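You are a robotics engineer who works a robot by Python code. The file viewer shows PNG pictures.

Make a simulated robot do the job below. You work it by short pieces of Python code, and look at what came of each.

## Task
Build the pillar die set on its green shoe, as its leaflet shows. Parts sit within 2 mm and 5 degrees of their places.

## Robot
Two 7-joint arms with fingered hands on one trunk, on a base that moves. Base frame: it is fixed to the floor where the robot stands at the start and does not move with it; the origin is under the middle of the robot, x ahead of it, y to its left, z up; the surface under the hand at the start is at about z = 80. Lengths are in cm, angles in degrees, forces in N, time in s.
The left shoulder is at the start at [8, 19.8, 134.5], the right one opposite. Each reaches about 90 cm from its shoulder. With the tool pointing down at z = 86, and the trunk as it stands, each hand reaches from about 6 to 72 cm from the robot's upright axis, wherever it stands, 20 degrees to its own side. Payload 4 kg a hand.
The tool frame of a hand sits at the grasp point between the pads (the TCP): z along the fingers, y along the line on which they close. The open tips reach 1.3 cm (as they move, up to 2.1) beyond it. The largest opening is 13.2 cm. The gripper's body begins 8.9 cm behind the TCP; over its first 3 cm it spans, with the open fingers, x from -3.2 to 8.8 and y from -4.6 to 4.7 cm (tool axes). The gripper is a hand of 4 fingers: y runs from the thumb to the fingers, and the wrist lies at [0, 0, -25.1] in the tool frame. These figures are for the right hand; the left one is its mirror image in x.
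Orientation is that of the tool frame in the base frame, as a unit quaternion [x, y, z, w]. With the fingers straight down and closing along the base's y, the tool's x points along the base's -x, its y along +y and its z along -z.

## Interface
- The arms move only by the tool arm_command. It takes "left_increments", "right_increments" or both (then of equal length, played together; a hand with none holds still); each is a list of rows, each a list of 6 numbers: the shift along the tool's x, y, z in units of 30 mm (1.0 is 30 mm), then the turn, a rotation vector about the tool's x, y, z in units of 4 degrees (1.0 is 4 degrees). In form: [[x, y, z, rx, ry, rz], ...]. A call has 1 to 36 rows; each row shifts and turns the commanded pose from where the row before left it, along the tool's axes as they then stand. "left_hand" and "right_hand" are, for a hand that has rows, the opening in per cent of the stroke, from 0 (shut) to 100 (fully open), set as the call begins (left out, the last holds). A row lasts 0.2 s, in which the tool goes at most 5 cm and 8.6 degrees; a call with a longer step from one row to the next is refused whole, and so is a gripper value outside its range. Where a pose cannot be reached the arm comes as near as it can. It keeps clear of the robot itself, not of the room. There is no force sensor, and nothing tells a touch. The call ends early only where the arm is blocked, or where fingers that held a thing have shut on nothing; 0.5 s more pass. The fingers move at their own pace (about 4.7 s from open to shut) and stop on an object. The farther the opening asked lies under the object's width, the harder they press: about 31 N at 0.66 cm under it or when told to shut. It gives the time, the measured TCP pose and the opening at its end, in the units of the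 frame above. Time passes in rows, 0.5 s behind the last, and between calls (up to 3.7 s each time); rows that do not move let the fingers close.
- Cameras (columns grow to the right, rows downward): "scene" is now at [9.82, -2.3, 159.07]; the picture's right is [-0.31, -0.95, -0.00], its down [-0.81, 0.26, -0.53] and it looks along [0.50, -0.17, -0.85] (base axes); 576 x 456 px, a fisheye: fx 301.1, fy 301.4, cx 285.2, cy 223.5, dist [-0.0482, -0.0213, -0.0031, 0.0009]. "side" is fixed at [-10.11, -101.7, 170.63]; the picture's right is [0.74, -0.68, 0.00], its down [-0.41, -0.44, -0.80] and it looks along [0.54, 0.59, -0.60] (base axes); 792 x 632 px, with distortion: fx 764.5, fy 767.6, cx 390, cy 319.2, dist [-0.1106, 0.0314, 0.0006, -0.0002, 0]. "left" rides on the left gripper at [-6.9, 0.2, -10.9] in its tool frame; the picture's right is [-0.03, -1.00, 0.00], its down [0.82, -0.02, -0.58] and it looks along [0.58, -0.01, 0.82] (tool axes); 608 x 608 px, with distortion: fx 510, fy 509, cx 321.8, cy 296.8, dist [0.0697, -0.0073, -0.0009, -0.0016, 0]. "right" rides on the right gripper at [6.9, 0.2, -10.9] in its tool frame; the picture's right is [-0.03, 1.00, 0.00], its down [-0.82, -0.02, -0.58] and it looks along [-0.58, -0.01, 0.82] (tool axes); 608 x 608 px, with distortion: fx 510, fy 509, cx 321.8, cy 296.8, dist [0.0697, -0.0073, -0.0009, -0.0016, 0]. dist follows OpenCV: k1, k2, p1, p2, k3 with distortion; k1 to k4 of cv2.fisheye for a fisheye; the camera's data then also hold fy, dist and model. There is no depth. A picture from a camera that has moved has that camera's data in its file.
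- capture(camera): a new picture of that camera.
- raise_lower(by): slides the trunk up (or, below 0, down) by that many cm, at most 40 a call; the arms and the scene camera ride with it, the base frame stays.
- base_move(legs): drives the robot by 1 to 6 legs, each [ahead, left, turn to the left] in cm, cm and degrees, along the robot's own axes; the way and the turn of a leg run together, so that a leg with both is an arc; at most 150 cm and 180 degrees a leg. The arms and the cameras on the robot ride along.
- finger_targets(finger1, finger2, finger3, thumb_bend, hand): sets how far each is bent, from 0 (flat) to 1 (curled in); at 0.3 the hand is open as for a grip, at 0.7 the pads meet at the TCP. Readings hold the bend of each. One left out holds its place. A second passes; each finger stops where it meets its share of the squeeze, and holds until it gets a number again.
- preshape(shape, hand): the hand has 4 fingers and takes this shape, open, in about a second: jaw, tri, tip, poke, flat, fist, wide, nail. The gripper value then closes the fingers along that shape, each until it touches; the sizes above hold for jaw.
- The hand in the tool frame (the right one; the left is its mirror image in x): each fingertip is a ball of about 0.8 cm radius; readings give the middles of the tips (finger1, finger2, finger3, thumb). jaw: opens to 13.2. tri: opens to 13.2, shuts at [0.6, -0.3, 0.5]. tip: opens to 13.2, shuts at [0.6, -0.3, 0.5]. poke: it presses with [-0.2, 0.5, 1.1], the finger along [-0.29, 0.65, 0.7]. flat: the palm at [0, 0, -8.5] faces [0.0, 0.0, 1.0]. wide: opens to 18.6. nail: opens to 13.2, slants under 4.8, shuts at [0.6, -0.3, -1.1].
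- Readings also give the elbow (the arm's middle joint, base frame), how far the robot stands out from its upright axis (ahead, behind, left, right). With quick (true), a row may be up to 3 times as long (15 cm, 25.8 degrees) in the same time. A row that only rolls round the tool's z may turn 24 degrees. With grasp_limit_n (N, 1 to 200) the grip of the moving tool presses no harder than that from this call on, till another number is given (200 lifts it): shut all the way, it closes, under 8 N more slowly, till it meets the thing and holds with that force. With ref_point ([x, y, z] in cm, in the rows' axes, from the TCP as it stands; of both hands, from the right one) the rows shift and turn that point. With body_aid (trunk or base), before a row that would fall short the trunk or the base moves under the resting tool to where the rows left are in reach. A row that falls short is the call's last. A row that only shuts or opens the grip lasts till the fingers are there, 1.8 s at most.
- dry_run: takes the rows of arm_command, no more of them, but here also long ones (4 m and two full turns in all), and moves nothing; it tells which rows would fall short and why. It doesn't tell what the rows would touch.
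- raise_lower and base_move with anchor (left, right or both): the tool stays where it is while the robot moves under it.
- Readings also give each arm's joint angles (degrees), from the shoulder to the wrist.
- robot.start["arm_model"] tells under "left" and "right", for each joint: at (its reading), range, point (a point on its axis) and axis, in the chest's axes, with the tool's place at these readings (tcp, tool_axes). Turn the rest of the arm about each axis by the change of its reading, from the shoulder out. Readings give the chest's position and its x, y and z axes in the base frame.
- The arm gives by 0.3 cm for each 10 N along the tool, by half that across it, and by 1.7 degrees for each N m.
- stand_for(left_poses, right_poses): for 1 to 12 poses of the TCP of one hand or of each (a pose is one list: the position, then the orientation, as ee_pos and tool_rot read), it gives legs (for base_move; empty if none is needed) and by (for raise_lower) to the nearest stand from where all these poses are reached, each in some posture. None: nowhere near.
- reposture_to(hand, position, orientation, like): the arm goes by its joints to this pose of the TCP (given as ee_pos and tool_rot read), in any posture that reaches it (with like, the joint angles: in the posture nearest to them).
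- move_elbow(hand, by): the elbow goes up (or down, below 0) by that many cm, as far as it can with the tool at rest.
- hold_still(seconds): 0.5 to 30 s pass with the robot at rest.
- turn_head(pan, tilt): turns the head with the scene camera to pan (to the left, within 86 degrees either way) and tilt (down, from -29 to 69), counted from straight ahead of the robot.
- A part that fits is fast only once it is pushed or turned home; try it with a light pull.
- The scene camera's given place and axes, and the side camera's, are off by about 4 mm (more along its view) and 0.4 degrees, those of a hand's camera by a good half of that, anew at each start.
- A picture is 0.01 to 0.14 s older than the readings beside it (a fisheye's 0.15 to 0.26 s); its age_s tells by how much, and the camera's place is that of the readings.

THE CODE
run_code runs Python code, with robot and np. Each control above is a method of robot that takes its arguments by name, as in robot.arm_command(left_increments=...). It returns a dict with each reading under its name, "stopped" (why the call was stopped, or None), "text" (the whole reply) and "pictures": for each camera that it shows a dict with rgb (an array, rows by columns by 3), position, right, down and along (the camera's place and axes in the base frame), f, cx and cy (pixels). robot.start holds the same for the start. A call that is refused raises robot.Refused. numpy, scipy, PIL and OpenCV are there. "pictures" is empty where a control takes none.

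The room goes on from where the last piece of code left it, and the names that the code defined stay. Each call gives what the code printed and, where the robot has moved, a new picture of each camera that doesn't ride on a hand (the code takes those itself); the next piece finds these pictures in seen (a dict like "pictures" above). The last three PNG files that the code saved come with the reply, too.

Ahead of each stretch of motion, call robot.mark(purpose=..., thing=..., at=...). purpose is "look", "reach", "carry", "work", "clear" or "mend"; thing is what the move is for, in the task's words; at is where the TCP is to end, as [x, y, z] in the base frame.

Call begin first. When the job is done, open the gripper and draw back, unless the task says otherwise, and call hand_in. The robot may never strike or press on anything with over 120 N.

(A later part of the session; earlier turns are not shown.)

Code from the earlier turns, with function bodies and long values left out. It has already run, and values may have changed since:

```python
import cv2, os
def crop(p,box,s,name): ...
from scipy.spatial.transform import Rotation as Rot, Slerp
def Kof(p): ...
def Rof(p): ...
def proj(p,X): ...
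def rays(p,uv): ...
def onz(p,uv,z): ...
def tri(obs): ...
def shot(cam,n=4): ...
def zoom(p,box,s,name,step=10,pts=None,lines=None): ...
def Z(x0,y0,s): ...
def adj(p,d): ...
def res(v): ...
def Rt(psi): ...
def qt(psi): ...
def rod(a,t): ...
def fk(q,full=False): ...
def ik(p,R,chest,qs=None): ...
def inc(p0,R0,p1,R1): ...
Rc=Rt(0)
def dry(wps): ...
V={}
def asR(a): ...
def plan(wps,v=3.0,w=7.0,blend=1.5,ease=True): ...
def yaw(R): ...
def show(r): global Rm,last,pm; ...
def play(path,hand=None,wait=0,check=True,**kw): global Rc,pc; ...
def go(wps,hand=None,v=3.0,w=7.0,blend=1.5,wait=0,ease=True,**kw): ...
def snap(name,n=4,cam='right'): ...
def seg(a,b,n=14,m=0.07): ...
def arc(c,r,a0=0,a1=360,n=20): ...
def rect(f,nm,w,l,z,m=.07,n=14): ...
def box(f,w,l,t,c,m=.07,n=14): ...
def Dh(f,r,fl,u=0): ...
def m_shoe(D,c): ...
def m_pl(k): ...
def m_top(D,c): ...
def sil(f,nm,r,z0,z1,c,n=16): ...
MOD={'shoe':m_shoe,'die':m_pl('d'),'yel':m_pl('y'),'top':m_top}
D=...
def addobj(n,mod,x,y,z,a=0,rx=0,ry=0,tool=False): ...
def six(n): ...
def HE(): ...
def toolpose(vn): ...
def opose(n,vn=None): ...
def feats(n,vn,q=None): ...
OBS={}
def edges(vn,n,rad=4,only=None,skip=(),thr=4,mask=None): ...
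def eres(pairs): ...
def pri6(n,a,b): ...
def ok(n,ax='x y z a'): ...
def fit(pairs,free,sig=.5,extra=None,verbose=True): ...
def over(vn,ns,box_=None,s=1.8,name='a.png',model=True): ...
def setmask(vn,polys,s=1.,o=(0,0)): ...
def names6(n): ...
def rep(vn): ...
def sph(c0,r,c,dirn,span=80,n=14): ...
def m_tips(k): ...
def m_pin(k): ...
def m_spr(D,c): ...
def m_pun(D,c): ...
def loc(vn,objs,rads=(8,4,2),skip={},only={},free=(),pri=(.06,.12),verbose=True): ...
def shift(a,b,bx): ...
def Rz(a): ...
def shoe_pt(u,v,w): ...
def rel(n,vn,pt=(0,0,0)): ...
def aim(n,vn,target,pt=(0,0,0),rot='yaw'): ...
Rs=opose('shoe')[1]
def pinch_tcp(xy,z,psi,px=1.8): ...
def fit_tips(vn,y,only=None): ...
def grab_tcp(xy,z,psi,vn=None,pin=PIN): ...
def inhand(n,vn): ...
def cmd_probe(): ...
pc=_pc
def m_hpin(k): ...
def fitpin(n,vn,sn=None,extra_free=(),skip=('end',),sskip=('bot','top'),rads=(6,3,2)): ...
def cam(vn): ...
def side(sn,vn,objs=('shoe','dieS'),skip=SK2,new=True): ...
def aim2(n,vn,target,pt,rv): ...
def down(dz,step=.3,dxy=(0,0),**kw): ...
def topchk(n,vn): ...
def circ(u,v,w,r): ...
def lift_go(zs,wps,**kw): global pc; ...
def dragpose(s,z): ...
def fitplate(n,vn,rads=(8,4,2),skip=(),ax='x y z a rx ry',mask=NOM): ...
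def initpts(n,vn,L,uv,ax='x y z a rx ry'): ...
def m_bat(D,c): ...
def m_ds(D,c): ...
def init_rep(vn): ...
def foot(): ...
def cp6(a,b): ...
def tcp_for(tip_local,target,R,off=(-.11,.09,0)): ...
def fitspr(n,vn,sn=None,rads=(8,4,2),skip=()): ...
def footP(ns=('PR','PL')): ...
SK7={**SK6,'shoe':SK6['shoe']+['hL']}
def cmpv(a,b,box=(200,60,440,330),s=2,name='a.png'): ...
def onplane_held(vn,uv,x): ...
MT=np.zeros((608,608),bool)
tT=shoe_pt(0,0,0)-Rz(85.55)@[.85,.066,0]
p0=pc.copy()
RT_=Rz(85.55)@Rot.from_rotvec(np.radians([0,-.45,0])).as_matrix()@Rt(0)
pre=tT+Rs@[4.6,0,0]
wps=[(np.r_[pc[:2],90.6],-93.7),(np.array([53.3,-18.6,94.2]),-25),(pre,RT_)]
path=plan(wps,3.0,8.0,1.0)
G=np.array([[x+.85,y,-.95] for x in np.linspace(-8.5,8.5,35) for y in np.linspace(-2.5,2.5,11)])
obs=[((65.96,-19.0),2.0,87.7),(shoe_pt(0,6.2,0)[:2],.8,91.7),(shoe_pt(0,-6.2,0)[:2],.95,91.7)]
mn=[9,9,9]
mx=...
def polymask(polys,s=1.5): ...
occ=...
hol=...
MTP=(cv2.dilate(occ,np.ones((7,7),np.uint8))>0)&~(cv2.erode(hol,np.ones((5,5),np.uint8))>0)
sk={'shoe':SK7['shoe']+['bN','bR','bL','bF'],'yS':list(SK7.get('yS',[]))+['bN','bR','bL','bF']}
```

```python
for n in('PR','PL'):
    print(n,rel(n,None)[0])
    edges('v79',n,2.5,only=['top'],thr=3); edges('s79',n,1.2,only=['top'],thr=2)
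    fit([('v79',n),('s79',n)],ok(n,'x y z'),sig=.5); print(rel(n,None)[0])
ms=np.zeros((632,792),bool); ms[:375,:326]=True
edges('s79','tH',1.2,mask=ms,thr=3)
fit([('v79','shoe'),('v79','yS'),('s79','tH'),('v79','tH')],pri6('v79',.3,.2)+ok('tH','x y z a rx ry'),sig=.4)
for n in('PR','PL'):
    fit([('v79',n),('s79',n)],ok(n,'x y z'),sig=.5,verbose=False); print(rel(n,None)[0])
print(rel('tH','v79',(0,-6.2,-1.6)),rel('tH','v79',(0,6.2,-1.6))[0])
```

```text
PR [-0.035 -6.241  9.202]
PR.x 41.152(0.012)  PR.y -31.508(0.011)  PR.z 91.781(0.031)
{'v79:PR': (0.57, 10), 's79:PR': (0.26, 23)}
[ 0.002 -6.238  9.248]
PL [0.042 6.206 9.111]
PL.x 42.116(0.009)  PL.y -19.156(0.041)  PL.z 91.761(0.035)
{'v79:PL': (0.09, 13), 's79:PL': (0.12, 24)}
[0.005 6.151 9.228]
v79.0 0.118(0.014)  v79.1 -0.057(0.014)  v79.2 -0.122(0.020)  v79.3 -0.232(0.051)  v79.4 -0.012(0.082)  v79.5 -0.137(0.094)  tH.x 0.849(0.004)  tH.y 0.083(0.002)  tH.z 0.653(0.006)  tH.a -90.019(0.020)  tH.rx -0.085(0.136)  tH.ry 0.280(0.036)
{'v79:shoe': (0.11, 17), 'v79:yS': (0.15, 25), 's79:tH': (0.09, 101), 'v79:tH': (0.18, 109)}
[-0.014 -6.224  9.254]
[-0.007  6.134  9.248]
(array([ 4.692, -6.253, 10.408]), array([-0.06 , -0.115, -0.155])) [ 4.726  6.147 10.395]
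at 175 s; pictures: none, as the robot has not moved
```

```python
p1,R1=aim2('tH','v79',(0.02,-.02,9.7),(0,0,-1.6),(0,0,.12)); print(p1-pc)
r=go([(p1+[0,0,.45],R1),(p1,R1)],v=1.5,blend=.3)
snap('v80'); cp6('v79','v80'); V['v80']['mask']=MTP
fitplate('tH','v80',mask=MT,rads=(3,2))
side('s80','v80',('shoe','yS'),SK7)
over('v80',['shoe','yS','PL','PR'],(120,0,500,520),1.9,'a.png')
over('s80',['tH','PL','PR'],(255,325,375,450),7,'b.png')
```

```text
[-4.671  0.396 -0.701]
t 178.5 stopped stopped in row 5 (right hand): the arm was blocked; the commanded pose is now the measured one cmd [ 41.549 -26.102  93.299] 85.67 meas [ 42.62 -26.37  93.6 ] d [ 1.071 -0.268  0.301] drot [-0.455 -0.126 -0.453] gap 4.42 bend [0.57, 0.57, 0.57, 0.56]
   tips [[1.79, 2.96, 0.51], [-1.77, 2.89, 0.52], [-1.82, -2.98, 0.46], [1.77, -3.0, 0.4]] q [10.7, -39.5, 95.0, 55.5, 123.6, 143.3, -62.4] chest [0.32, -0.1, 130.91]
time_s: 178.5
left_ee_pos: [38.73, 2.0, 97.17]
left_tool_rot: [0.0, 1.0, 0.001, 0.0]
left_finger_gap: 13.17
left_shape: jaw
left_bend: [0.3, 0.3, 0.3, 0.3]
left_fingertips: [[-1.82, 7.4, 0.5], [1.71, 7.41, 0.5], [1.85, -7.38, 0.52], [-1.74, -7.41, 0.49]]
left_joint angles: [-30.0, -34.4, 92.8, 59.6, 105.6, 164.1, -134.4]
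left_elbow: [13.59, 16.61, 111.39]
right_ee_pos: [42.62, -26.37, 93.6]
right_tool_rot: [-0.677, 0.736, -0.001, 0.001]
right_finger_gap: 4.42
right_shape: tip
right_bend: [0.57, 0.57, 0.57, 0.56]
right_fingertips: [[1.79, 2.96, 0.51], [-1.77, 2.89, 0.52], [-1.82, -2.98, 0.46], [1.77, -3.0, 0.4]]
right_joint angles: [10.7, -39.5, 95.0, 55.5, 123.6, 143.3, -62.4]
right_elbow: [13.35, -20.6, 111.42]
right joints allow a turn about the tool's z of: [250.0, -110.0]
trunk travel left (down, up): [-71.8, 12.2]
robot x, y, heading: [0.07, 0.2, -0.3]
stands out: [49.4, 27.5, 32.2, 35.9]
chest position: [0.32, -0.1, 130.91]
chest axes: [[1.0, 0.0, -0.002], [0.0, 1.0, 0.001], [0.002, -0.001, 1.0]]
head pan, tilt: [-18.2, 57.9]
stopped in row 5 (right hand): the arm was blocked; the commanded pose is now the measured one
v80 cam in cmd tool [  7.109  -0.807 -11.357] in meas tool [  7.012   0.195 -11.001] rot [0.336 0.368 0.605]
tH.x 0.845(0.005)  tH.y 0.086(0.002)  tH.z 0.662(0.008)  tH.a -90.014(0.024)  tH.rx -0.271(0.172)  tH.ry 0.301(0.045)
{'v80:tH': (0.21, 109)}
s80.u -0.091(0.048)  s80.v -0.078(0.037)
{'s80:shoe': (0.14, 65), 's80:yS': (0.2, 80)}
at 178 s; pictures: scene, side, v80.png, a.png, b.png
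```

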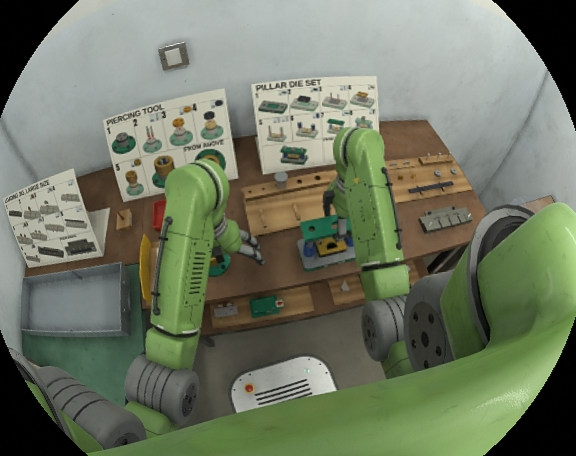

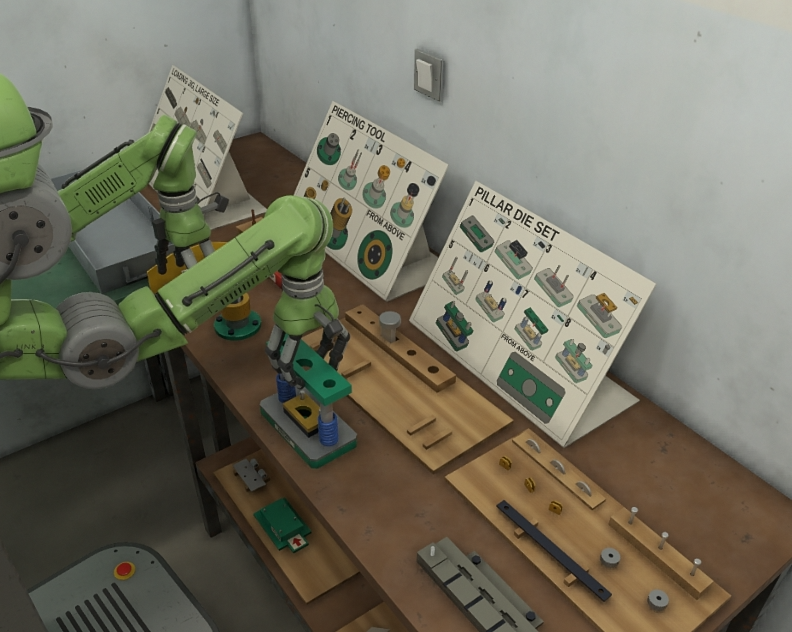

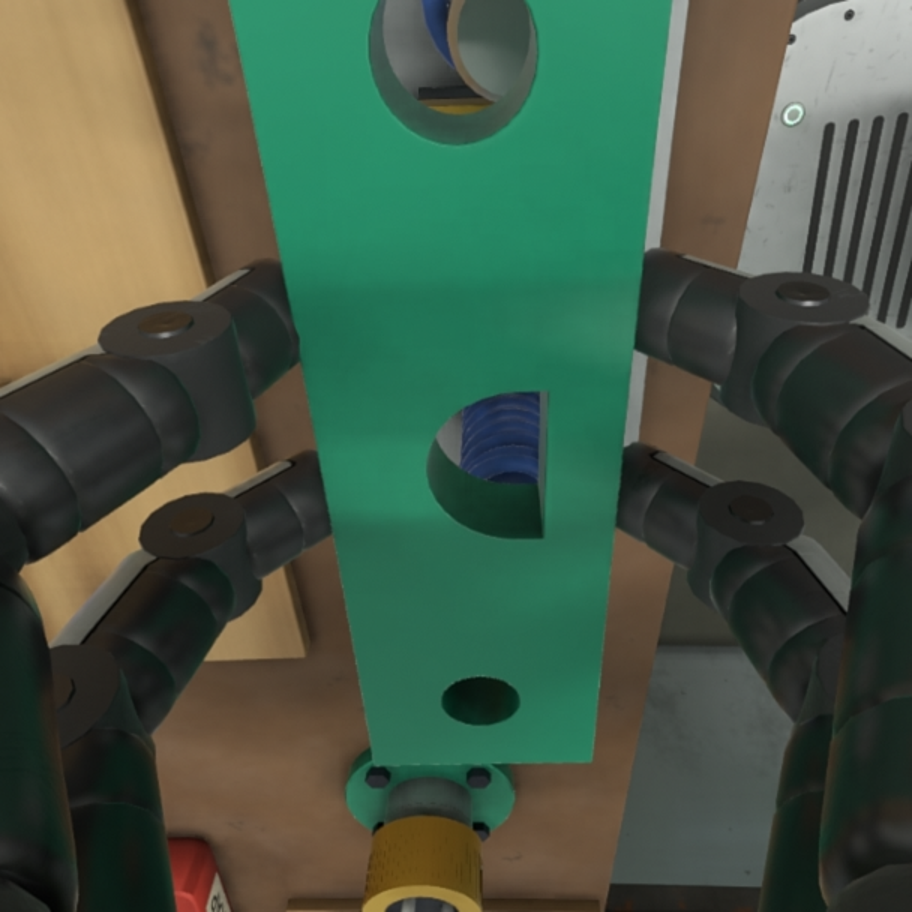

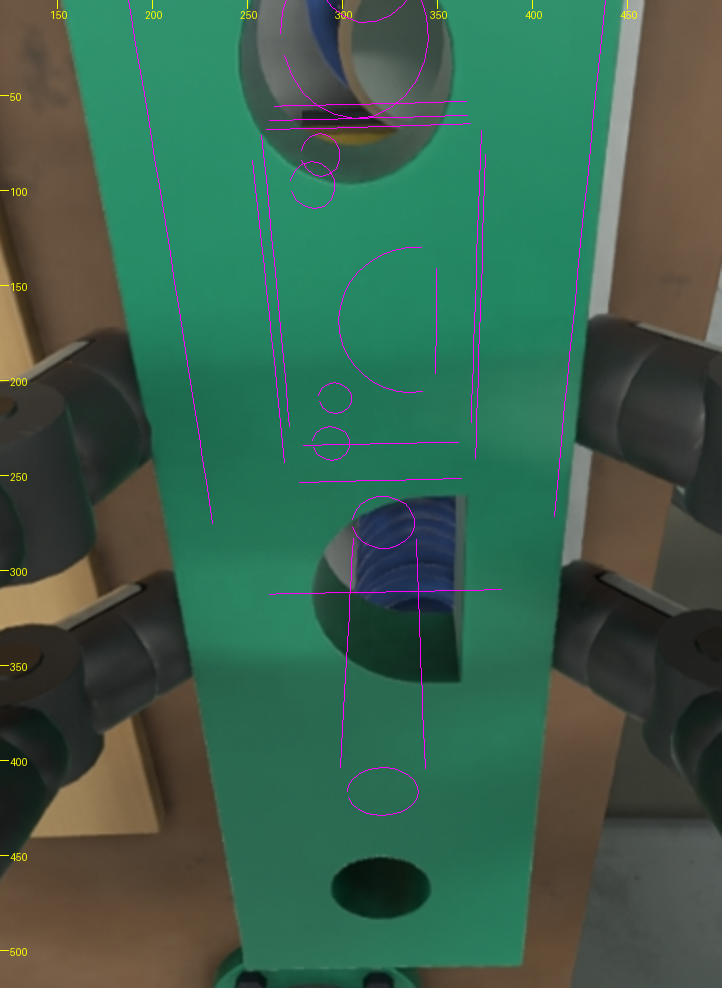

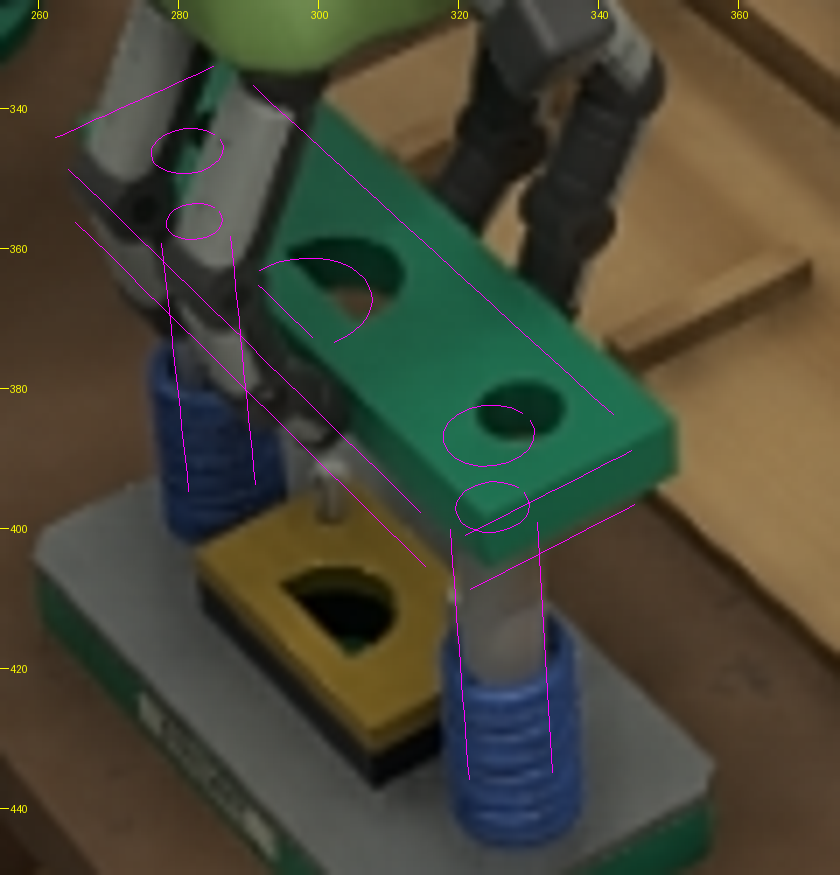

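```python
print(robot.dry_run(right_increments=[[0.]*6])['text'])
print(pm,Rm)
pc,Rc=pm.copy(),Rm.copy()
print(dry([(p1,R1),(p1-[0,0,5],R1)]))
q=lambda R:[float(x) for x in Rot.from_matrix(R).as_quat()]
print(robot.stand_for(right_poses=[[*map(float,p1),*q(R1)],[41.5,-26.1,88.4,*q(R1)],[66,-19,87.1,*q(Rt(-4))],[41.6,-25.3,97,*q(Rt(-4))]]))
```

```text
every row is in reach
right fingertips at the last pose, as now bent (base frame): [[39.6, -27.9, 93.1], [40.0, -24.3, 93.1], [45.9, -24.8, 93.1], [45.6, -28.4, 93.1]]
[ 42.62 -26.37  93.6 ] [[-0.083 -0.997  0.003]
 [-0.997  0.083 -0.   ]
 [-0.    -0.003 -1.   ]]
every row is in reach
{'stopped': None, 'text': 'legs: [[7.5, -7.5, 0.0]]\nby: 0.0', 'legs': [[7.5, -7.5, 0.0]], 'by': 0.0, 'pictures': {}}
at 178 s; pictures: scene, side
```

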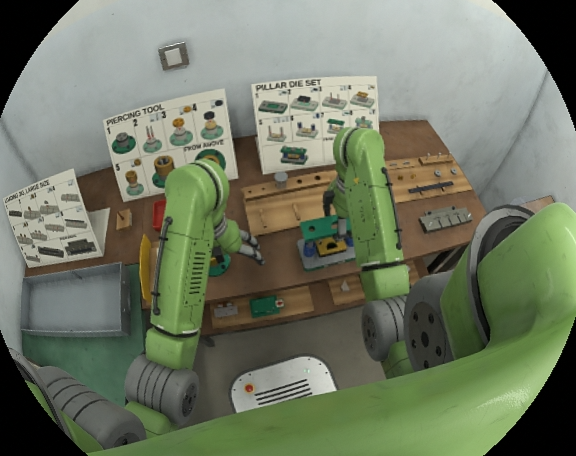

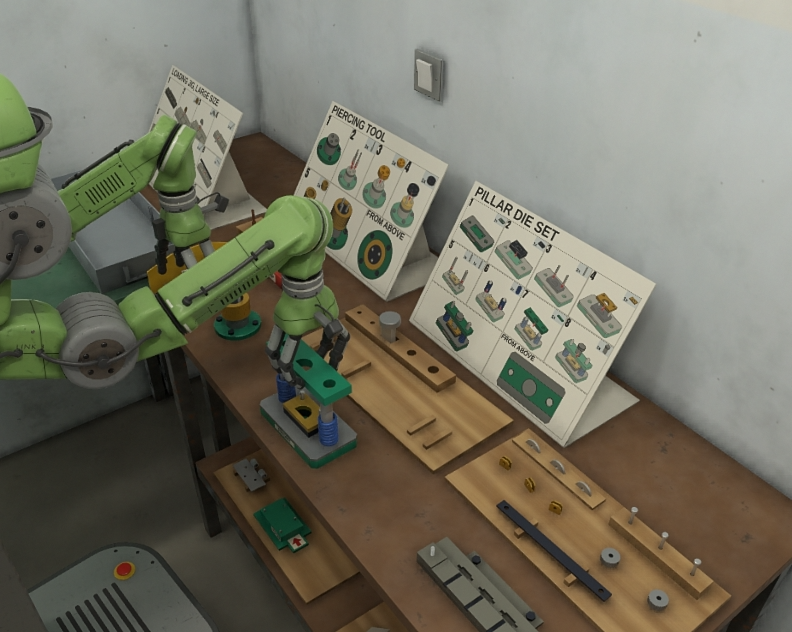

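```python
robot.mark(purpose='mend',thing='green top plate',at=[float(x) for x in pc])
r=robot.raise_lower(by=4,anchor='right'); show(r); print(r['text'])
```

```text
t 179.8 stopped None cmd [ 42.62 -26.37  93.6 ] 85.22 meas [ 42.83 -26.38  93.61] d [ 0.21 -0.01  0.01] drot [-0.007 -0.162 -0.   ] gap 4.42 bend [0.57, 0.57, 0.57, 0.56]
   tips [[1.79, 3.01, 0.48], [-1.77, 2.89, 0.52], [-1.82, -2.98, 0.46], [1.77, -3.0, 0.4]] q [10.8, -38.9, 89.8, 56.4, 129.0, 136.0, -57.0] chest [0.23, -0.14, 134.04]
time_s: 179.8
left_ee_pos: [38.82, 1.99, 101.15]
left_tool_rot: [0.0, 1.0, 0.001, -0.001]
left_finger_gap: 13.17
left_shape: jaw
left_bend: [0.3, 0.3, 0.3, 0.3]
left_fingertips: [[-1.82, 7.4, 0.5], [1.71, 7.41, 0.5], [1.85, -7.38, 0.52], [-1.74, -7.41, 0.49]]
left_joint angles: [-30.0, -35.3, 96.1, 57.0, 106.5, 163.1, -133.5]
left_elbow: [13.88, 16.33, 115.4]
right_ee_pos: [42.83, -26.38, 93.61]
right_tool_rot: [-0.677, 0.736, -0.002, 0.002]
right_finger_gap: 4.42
right_shape: tip
right_bend: [0.57, 0.57, 0.57, 0.56]
right_fingertips: [[1.79, 3.01, 0.48], [-1.77, 2.89, 0.52], [-1.82, -2.98, 0.46], [1.77, -3.0, 0.4]]
right_joint angles: [10.8, -38.9, 89.8, 56.4, 129.0, 136.0, -57.0]
right_elbow: [12.62, -20.57, 113.62]
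trunk travel left (down, up): [-75.8, 8.2]
robot x, y, heading: [0.07, 0.2, -0.3]
stands out: [49.5, 27.5, 32.3, 35.9]
chest position: [0.23, -0.14, 134.04]
chest axes: [[1.0, 0.0, -0.0022], [0.0, 1.0, 0.001], [0.0022, -0.001, 1.0]]
head pan, tilt: [-18.2, 57.9]
at 180 s; pictures: scene, side
```

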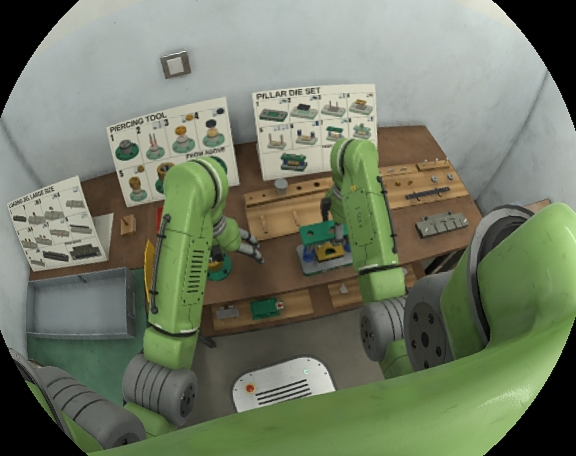

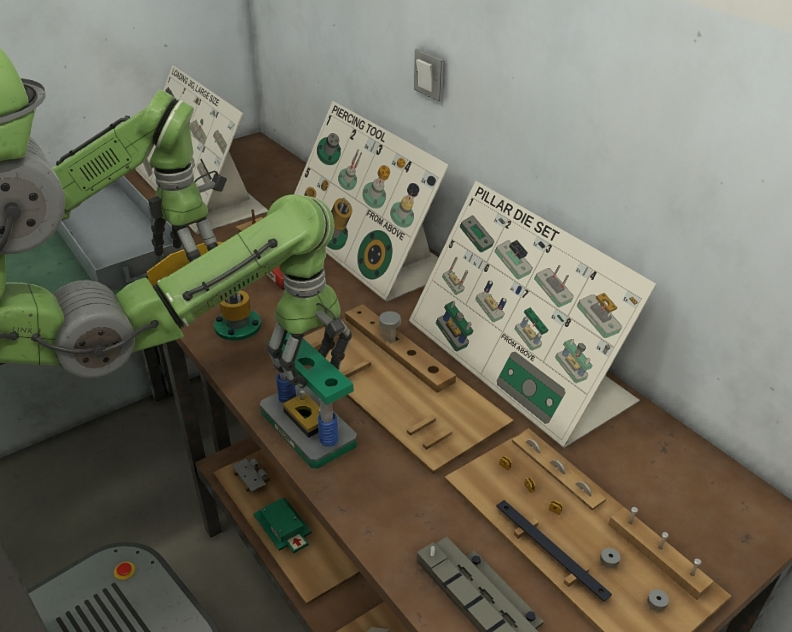

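```python
r=robot.move_elbow(hand='right',by=-4); show(r)
print(robot.dry_run(right_increments=[[0.]*6])['text'])
pc,Rc=pm.copy(),Rm.copy()
snap('v81'); init_rep('v81'); V['v81']['mask']=MTP
fitplate('tH','v81',mask=MT,rads=(3,2))
side('s81','v81',('shoe','yS'),SK7)
over('v81',['shoe','yS','PL','PR'],(120,0,500,520),1.9,'a.png')
over('s81',['tH','PL','PR'],(255,325,375,450),7,'b.png')
```

```text
t 180.7 stopped None cmd [ 42.62 -26.37  93.6 ] 85.22 meas [ 42.84 -26.4   93.64] d [ 0.22 -0.03  0.04] drot [-0.014 -0.324 -0.   ] gap 4.42 bend [0.57, 0.57, 0.57, 0.56]
   tips [[1.79, 3.01, 0.48], [-1.77, 2.89, 0.52], [-1.82, -2.98, 0.46], [1.77, -3.0, 0.4]] q [10.8, -30.1, 73.2, 71.7, 117.0, 151.5, -69.0] chest [0.34, -0.12, 133.8]
every row is in reach
right fingertips at the last pose, as now bent (base frame): [[39.6, -27.9, 93.1], [40.0, -24.3, 93.1], [45.9, -24.8, 93.1], [45.6, -28.4, 93.1]]
v81 cam in cmd tool [  6.946   0.219 -10.885] in meas tool [  6.946   0.219 -10.885] rot [-0.019 -0.062  0.023]
tH.x 0.847(0.005)  tH.y 0.088(0.002)  tH.z 0.658(0.008)  tH.a -90.030(0.023)  tH.rx -0.212(0.175)  tH.ry 0.331(0.044)
{'v81:tH': (0.19, 109)}
s81.u -0.079(0.045)  s81.v -0.053(0.035)
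{'s81:shoe': (0.12, 77), 's81:yS': (0.17, 77)}
at 181 s; pictures: scene, side, v81.png, a.png, b.png
```

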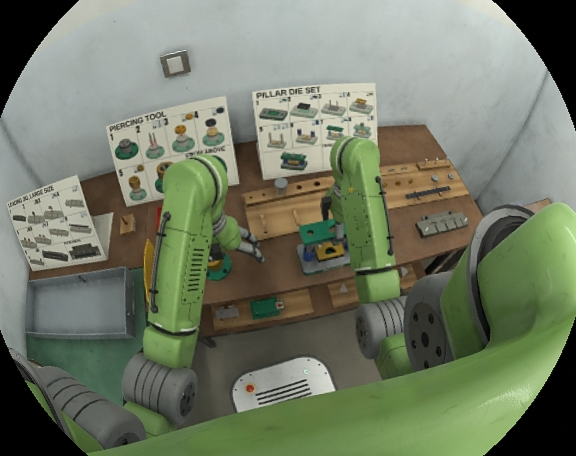

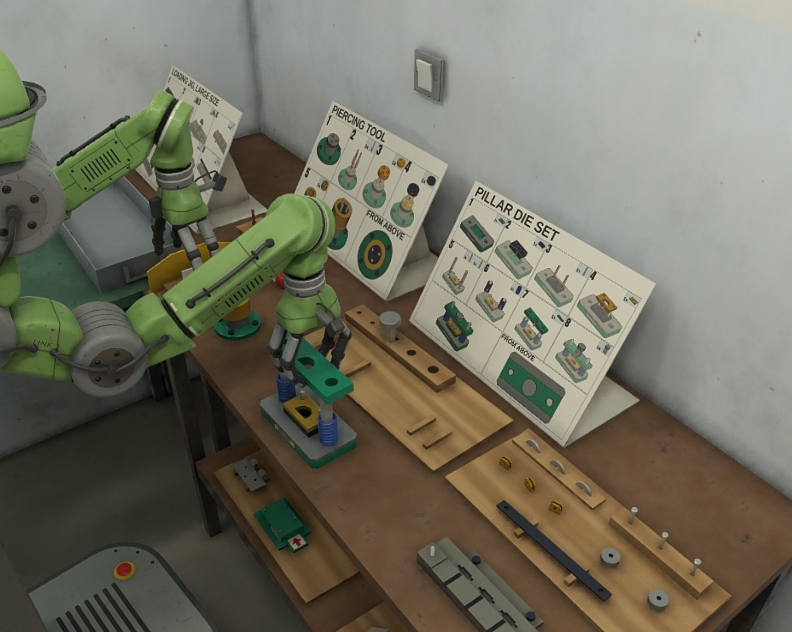

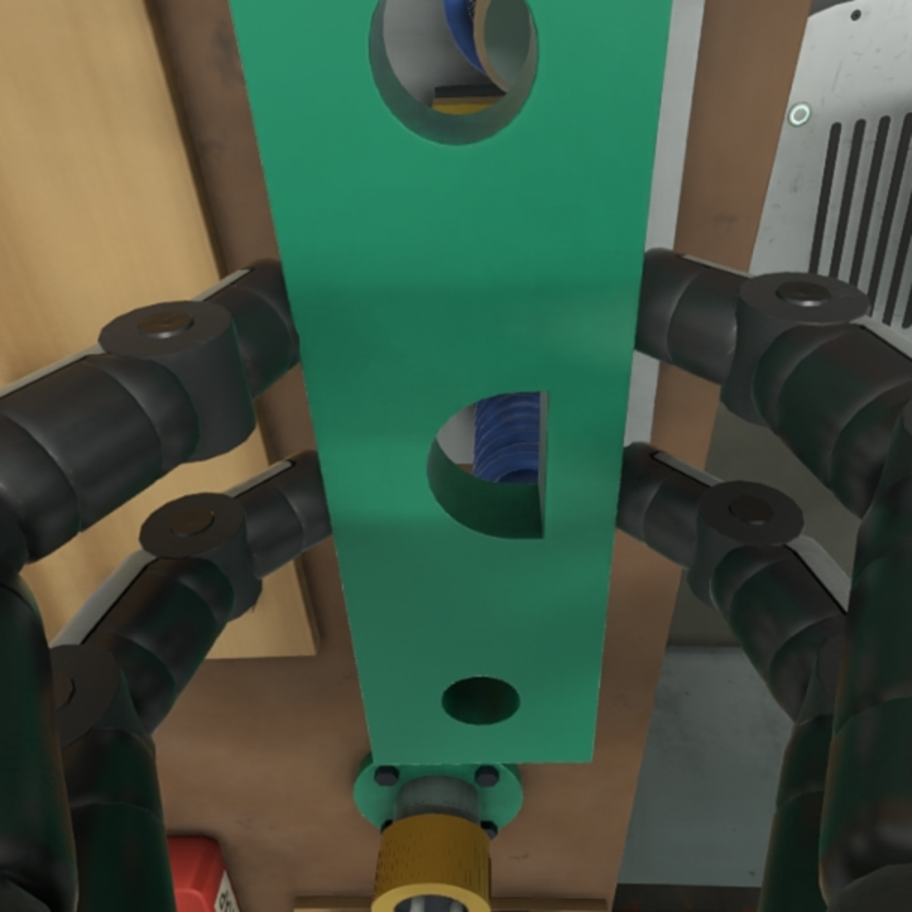

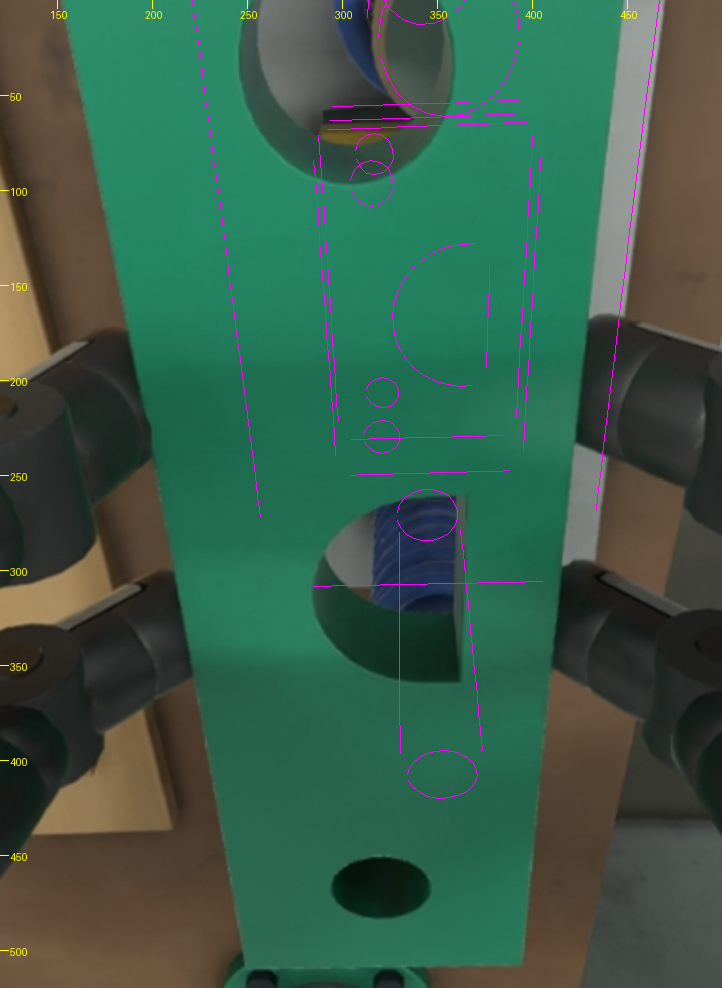

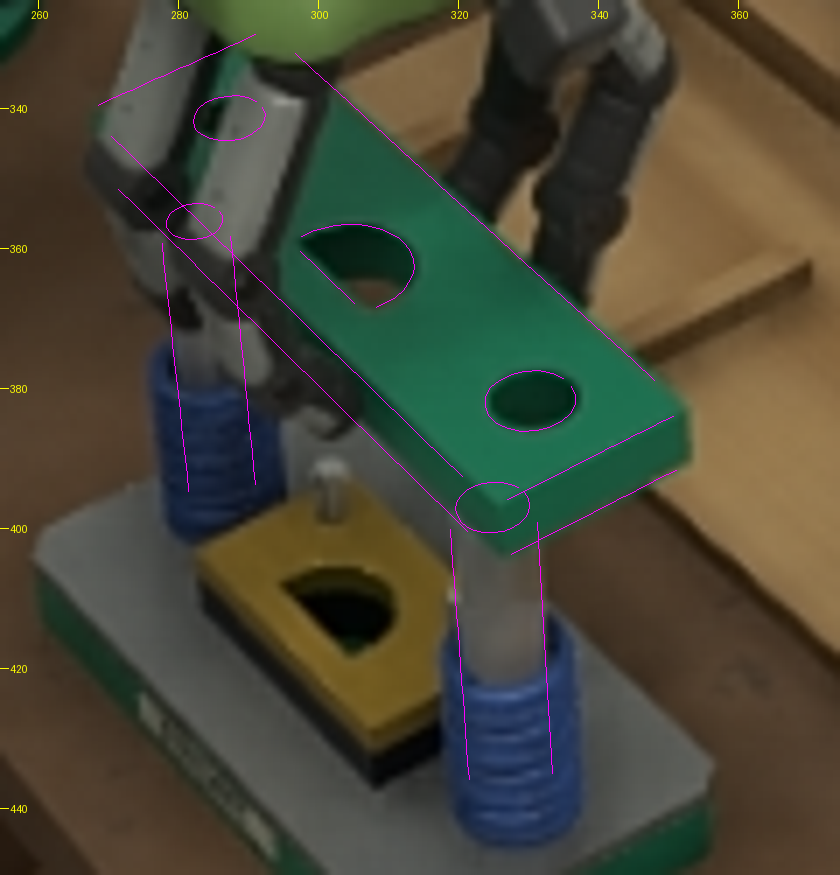

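```python
def m_line(D,c):
    s=np.linspace(-22,22,120); return {'e':(np.c_[0*s,s,0*s],np.tile([0,1.,0],(len(s),1)))}
MOD['line']=m_line
def mkline(n,vn,a,b,z):
    P=onz(cam(vn),np.array([a,b])/1.5,z); d=P[1]-P[0]; d/=np.linalg.norm(d); c=P[0]+d*20
    addobj(n,'line',c[0],c[1],z,np.degrees(np.arctan2(-d[0],d[1]))); print(n,P)
mkline('tabE','v79',(897,0),(665,880),80.36)
mkline('brdE','v81',(140,0),(318,652),81.36); 
t_,R_=opose('brdE'); t_=t_-R_[:,1]*16; D['brdE.x'],D['brdE.y']=t_[:2]
ms=np.zeros((632,792),bool); ms[:352,:304]=True; ms[:390,:296]=True; ms[374:389,:308]=True
def obsT(vn,sn,rad,use=('shoe','yS','tabE','brdE','PR')):
    prs=[]
    for o in use:
        edges(vn,o,rad,skip=sk.get(o,()),only=['top'] if o=='PR' else None,thr=3)
        if OBS[(vn,o)]: prs.append((vn,o))
    edges(sn,'tH',1.2,mask=ms,thr=3); return prs+[(sn,'tH')]
for rad in (4,2):
    prs=obsT('v81','s81',rad); edges('v79','tabE',rad)
    fit(prs+[('v79','tabE')],pri6('v81',.3,.3)+ok('tabE','x a')+ok('brdE','x a'),sig=.5)
print(rel('tH','v81',(0,-6.2,-1.6)),rel('tH','v81',(0,6.2,-1.6))[0])
over('v81',['shoe','yS','PR','tabE','brdE'],None,1.6,'a.png')
```

```text
tabE [[ 34.508 -29.599  80.36 ]
 [ 39.091  19.174  80.36 ]]
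brdE [[ 50.759 -31.666  81.36 ]
 [ 52.294  -5.937  81.36 ]]
v81.0 -0.034(0.010)  v81.1 0.009(0.011)  v81.2 0.076(0.017)  v81.3 0.287(0.053)  v81.4 -0.126(0.063)  v81.5 -0.070(0.043)  tabE.x 35.804(0.078)  tabE.a -6.347(0.242)  brdE.x 51.107(0.016)  brdE.a -3.977(0.061)
{'v81:shoe': (0.17, 19), 'v81:yS': (2.44, 4), 'v81:tabE': (0.08, 4), 'v81:brdE': (0.09, 36), 'v81:PR': (3.24, 6), 's81:tH': (0.13, 119), 'v79:tabE': (0.09, 21)}
v81.0 -0.038(0.008)  v81.1 -0.010(0.012)  v81.2 0.066(0.018)  v81.3 0.027(0.061)  v81.4 -0.114(0.057)  v81.5 -0.007(0.032)  tabE.x 35.750(0.006)  tabE.a -6.514(0.025)  brdE.x 51.104(0.017)  brdE.a -3.808(0.058)
{'v81:shoe': (0.13, 16), 'v81:yS': (0.23, 3), 'v81:tabE': (0.12, 63), 'v81:brdE': (0.09, 37), 'v81:PR': (0.34, 5), 's81:tH': (0.12, 120), 'v79:tabE': (0.16, 48)}
(array([ 1.144, -6.388, 10.26 ]), array([-0.277, -0.808, -0.37 ])) [ 1.225  6.012 10.201]
at 181 s; pictures: a.png
```

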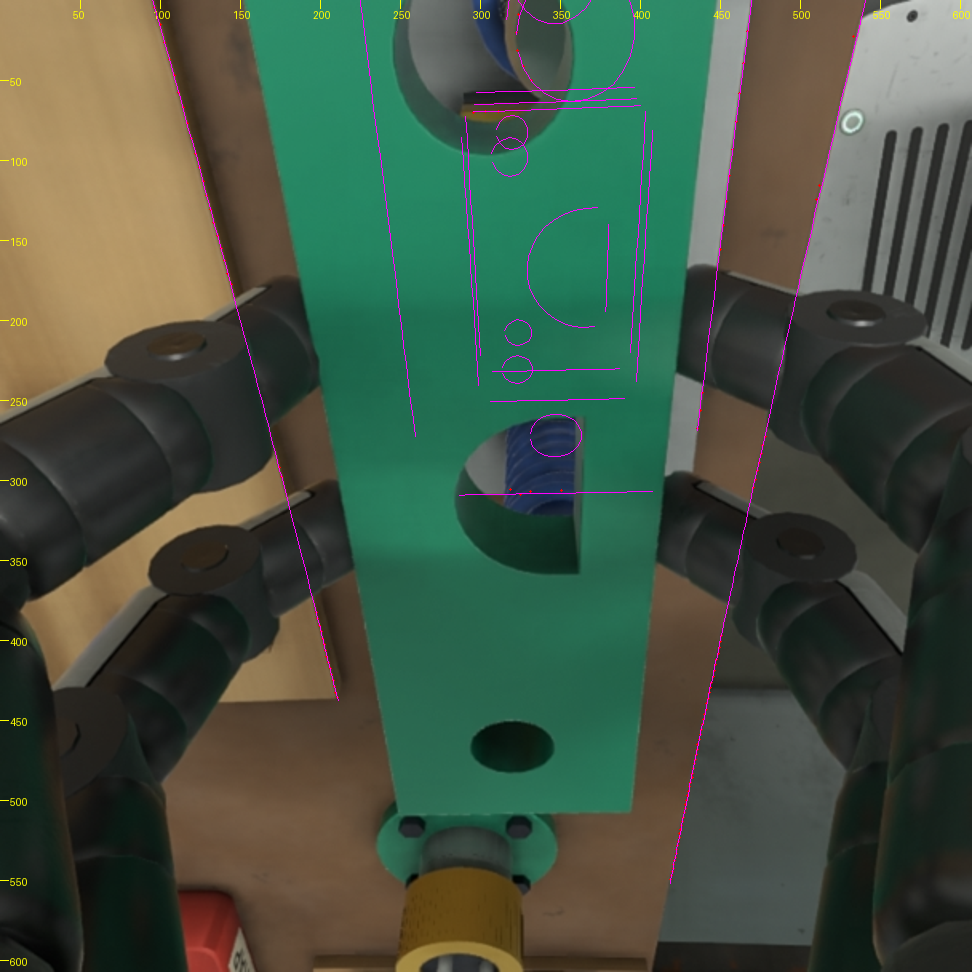

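```python
robot.mark(purpose='carry',thing='green top plate',at=[float(x) for x in tT])
p1,R1=aim2('tH','v81',(0.07,-.04,9.75),(0,0,-1.6),(.27,.52,.33)); print(p1-pc)
r=go([(p1,R1)],v=.5)
snap('v82'); cp6('v81','v82'); V['v82']['mask']=MTP
fitplate('tH','v82',mask=MT,rads=(3,2))
side('s82','v82',('shoe','yS'),SK7)
ms=np.zeros((632,792),bool); ms[:355,:300]=True; ms[:395,:292]=True; ms[376:394,:304]=True
for rad in (6,3,2):
    prs=obsT('v82','s82',rad,use=('tabE','brdE','PR') if rad<6 else ('tabE','brdE'))
    fit(prs,pri6('v82',.3,.3),sig=max(.5,rad/4),verbose=rad==2)
print(rel('tH','v82',(0,-6.2,-1.6)),rel('tH','v82',(0,6.2,-1.6))[0])
over('v82',['PR','tH'],(220,0,380,120),6,'a.png')
over('s82',['tH','PL','PR'],(255,325,375,450),7,'b.png')
```

```text
[-1.087  0.23  -0.485]
t 181.9 stopped None cmd [ 41.753 -26.17   93.155] 85.55 meas [ 41.71 -26.09  93.17] d [-0.043  0.08   0.015] drot [-0.076  0.283 -0.004] gap 4.42 bend [0.57, 0.57, 0.57, 0.56]
   tips [[1.79, 3.01, 0.48], [-1.77, 2.89, 0.52], [-1.82, -2.98, 0.46], [1.77, -3.0, 0.4]] q [10.7, -33.1, 74.3, 72.0, 118.8, 149.4, -67.5] chest [0.4, -0.13, 134.05]
v82 cam in cmd tool [  6.731   0.358 -10.904] in meas tool [  6.826   0.361 -10.876] rot [-0.131 -0.079  0.014]
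tH.x 0.849(0.005)  tH.y 0.087(0.002)  tH.z 0.656(0.008)  tH.a -90.022(0.023)  tH.rx -0.240(0.173)  tH.ry 0.329(0.045)
{'v82:tH': (0.2, 109)}
s82.u -0.094(0.050)  s82.v -0.099(0.038)
{'s82:shoe': (0.15, 61), 's82:yS': (0.22, 69)}
v82.0 -0.129(0.005)  v82.1 0.062(0.005)  v82.2 0.006(0.008)  v82.3 0.096(0.039)  v82.4 -0.040(0.024)  v82.5 0.090(0.015)
{'v82:tabE': (0.12, 82), 'v82:brdE': (0.05, 34), 'v82:PR': (0.24, 14), 's82:tH': (0.1, 113)}
(array([-0.021, -6.173,  9.687]), array([ 0.017, -0.218,  0.065])) [-0.035  6.227  9.691]
at 182 s; pictures: scene, side, v82.png, a.png, b.png
```

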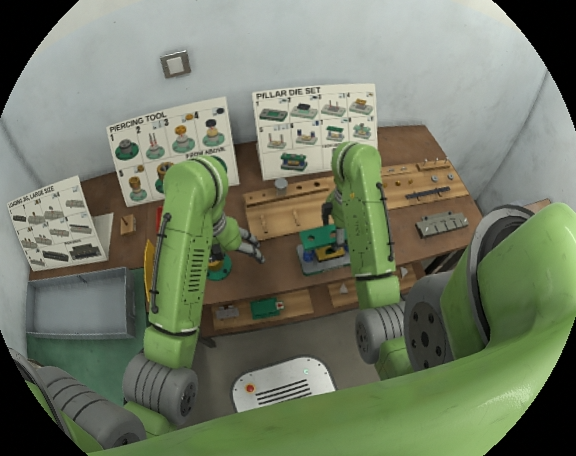

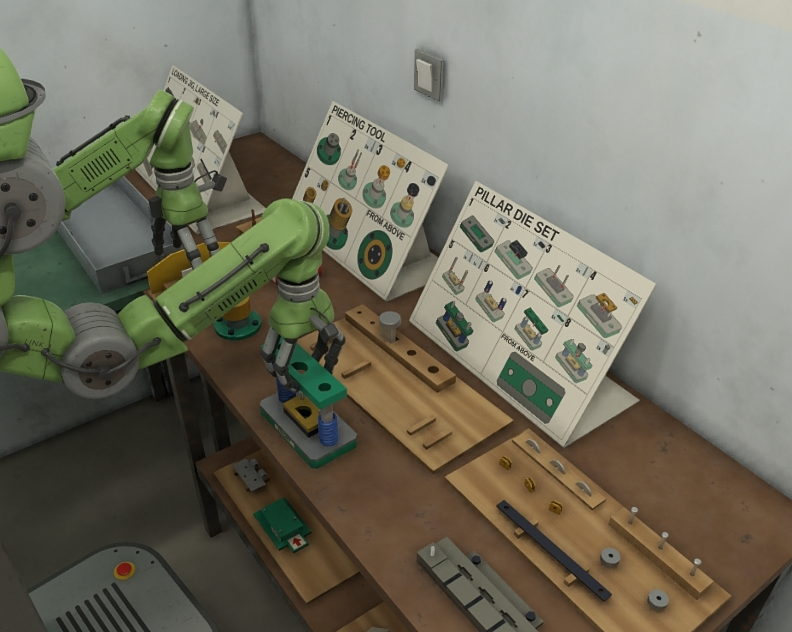

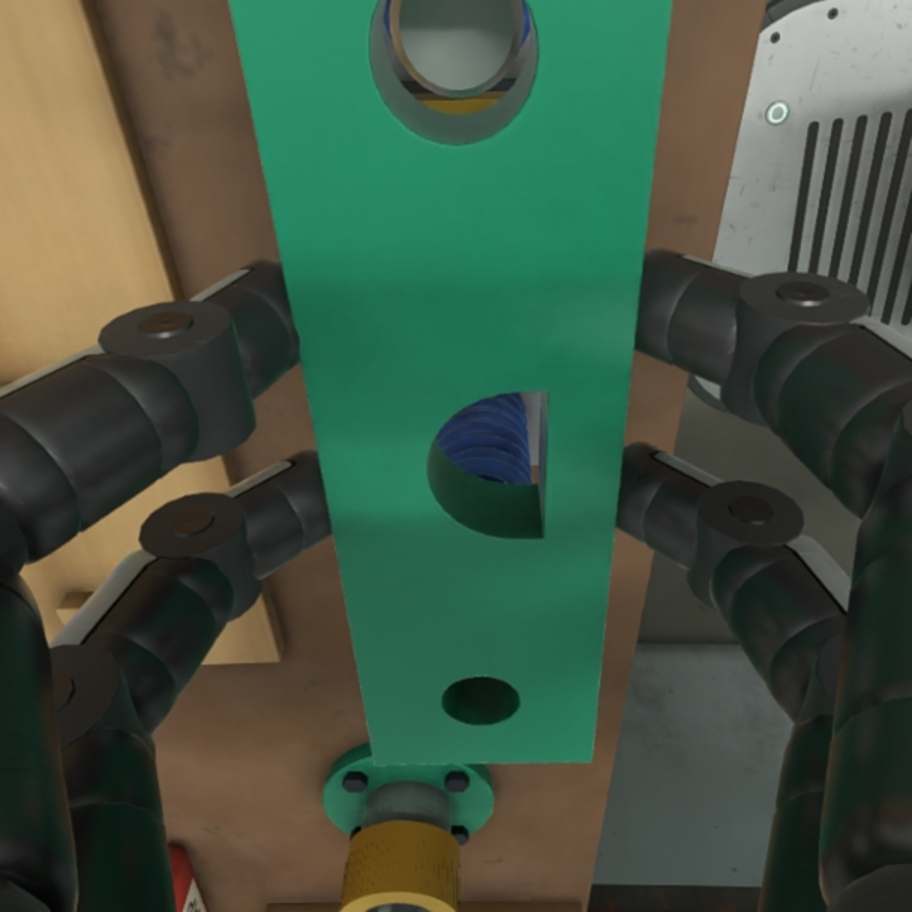

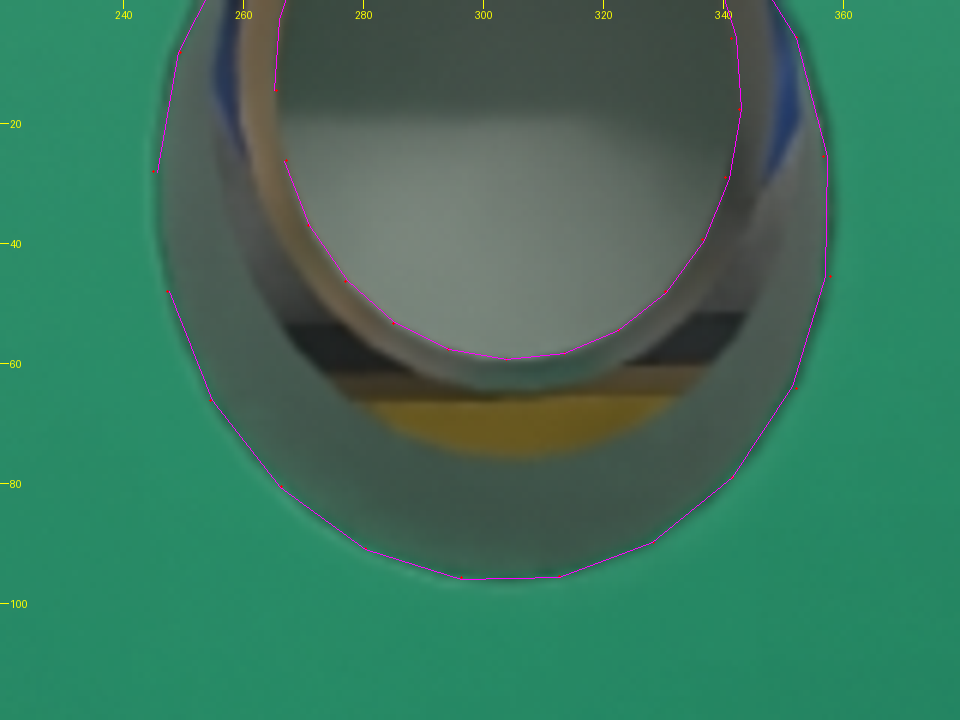

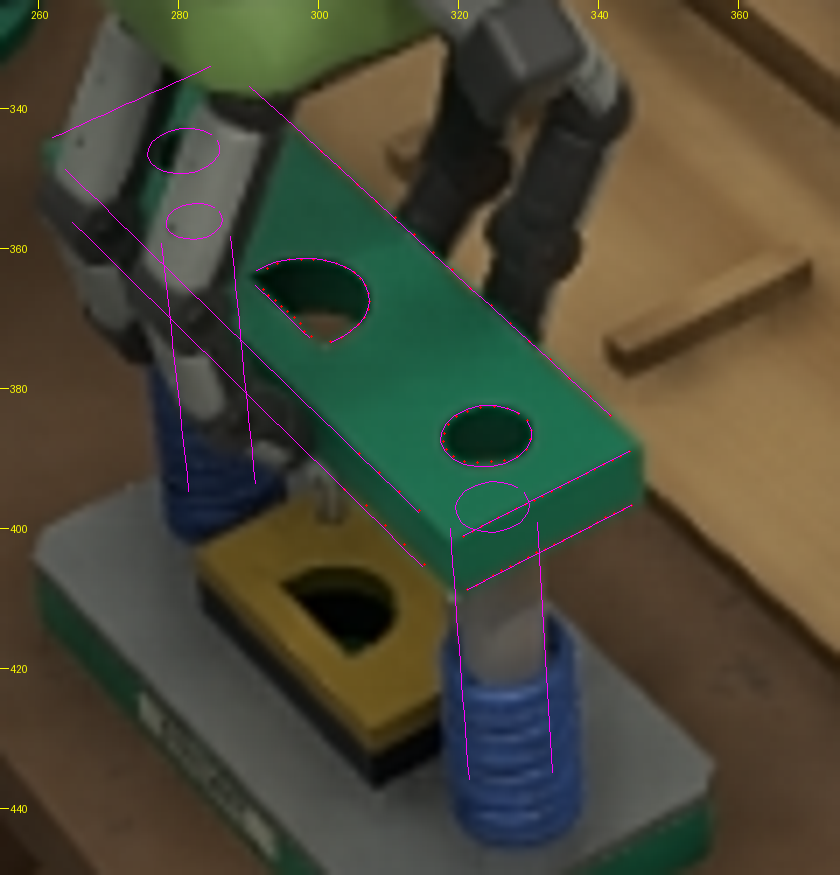

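```python
r=down(1.5,.25,dxy=(.02,-.04))
def chkT(vn,prev,sn,dz):
    global ms
    snap(vn); cp6(prev,vn); V[vn]['mask']=MTP
    fitplate('tH',vn,mask=MT,rads=(4,2),skip=['hR','hL'])
    side(sn,vn,('shoe',),SK7)
    k=int(round(dz*5.2)); ms=np.zeros((632,792),bool); ms[:355+k,:300]=True; ms[:395+k,:292]=True; ms[376+k:394+k,:304]=True
    for rad in (6,3,2):
        prs=obsT(vn,sn,rad,use=('tabE','brdE','PR') if rad<6 else ('tabE','brdE'))
        fit(prs,pri6(vn,.3,.3),sig=max(.5,rad/4),verbose=rad==2)
    print(rel('tH',vn,(0,-6.2,-1.6)),rel('tH',vn,(0,6.2,-1.6))[0])
    over(sn,['tH'],(255,335,375,460),7,'b.png')
chkT('v83','v82','s83',1.5)
```

```text
t 183.5 stopped None cmd [ 41.77  -26.211  91.655] 85.55 meas [ 41.67 -26.19  91.64] d [-0.1    0.021 -0.015] drot [ 0.085  0.276 -0.004] gap 4.42 bend [0.57, 0.57, 0.57, 0.56]
   tips [[1.79, 3.01, 0.48], [-1.77, 2.89, 0.52], [-1.82, -2.98, 0.46], [1.77, -3.0, 0.4]] q [10.9, -31.6, 70.3, 73.1, 121.2, 146.6, -65.4] chest [0.41, -0.13, 134.04]
v83 cam in cmd tool [  7.015   0.293 -10.895] in meas tool [  7.016   0.245 -10.917] rot [-0.165  0.035  0.146]
tH.x 0.853(0.009)  tH.y 0.088(0.003)  tH.z 0.652(0.010)  tH.a -90.028(0.032)  tH.rx -0.286(0.185)  tH.ry 0.322(0.047)
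{'v83:tH': (0.21, 75)}
s83.u 0.094(0.063)  s83.v 0.098(0.050)
{'s83:shoe': (0.09, 60)}
v83.0 -0.016(0.014)  v83.1 0.069(0.017)  v83.2 0.055(0.008)  v83.3 0.110(0.038)  v83.4 0.210(0.052)  v83.5 0.082(0.014)
{'v83:tabE': (0.08, 86), 'v83:brdE': (0.06, 35), 's83:tH': (0.14, 117)}
(array([ 0.106, -6.193,  8.233]), array([ 0.019, -0.014,  0.052])) [0.095 6.207 8.237]
at 183 s; pictures: scene, side, v83.png, b.png
```

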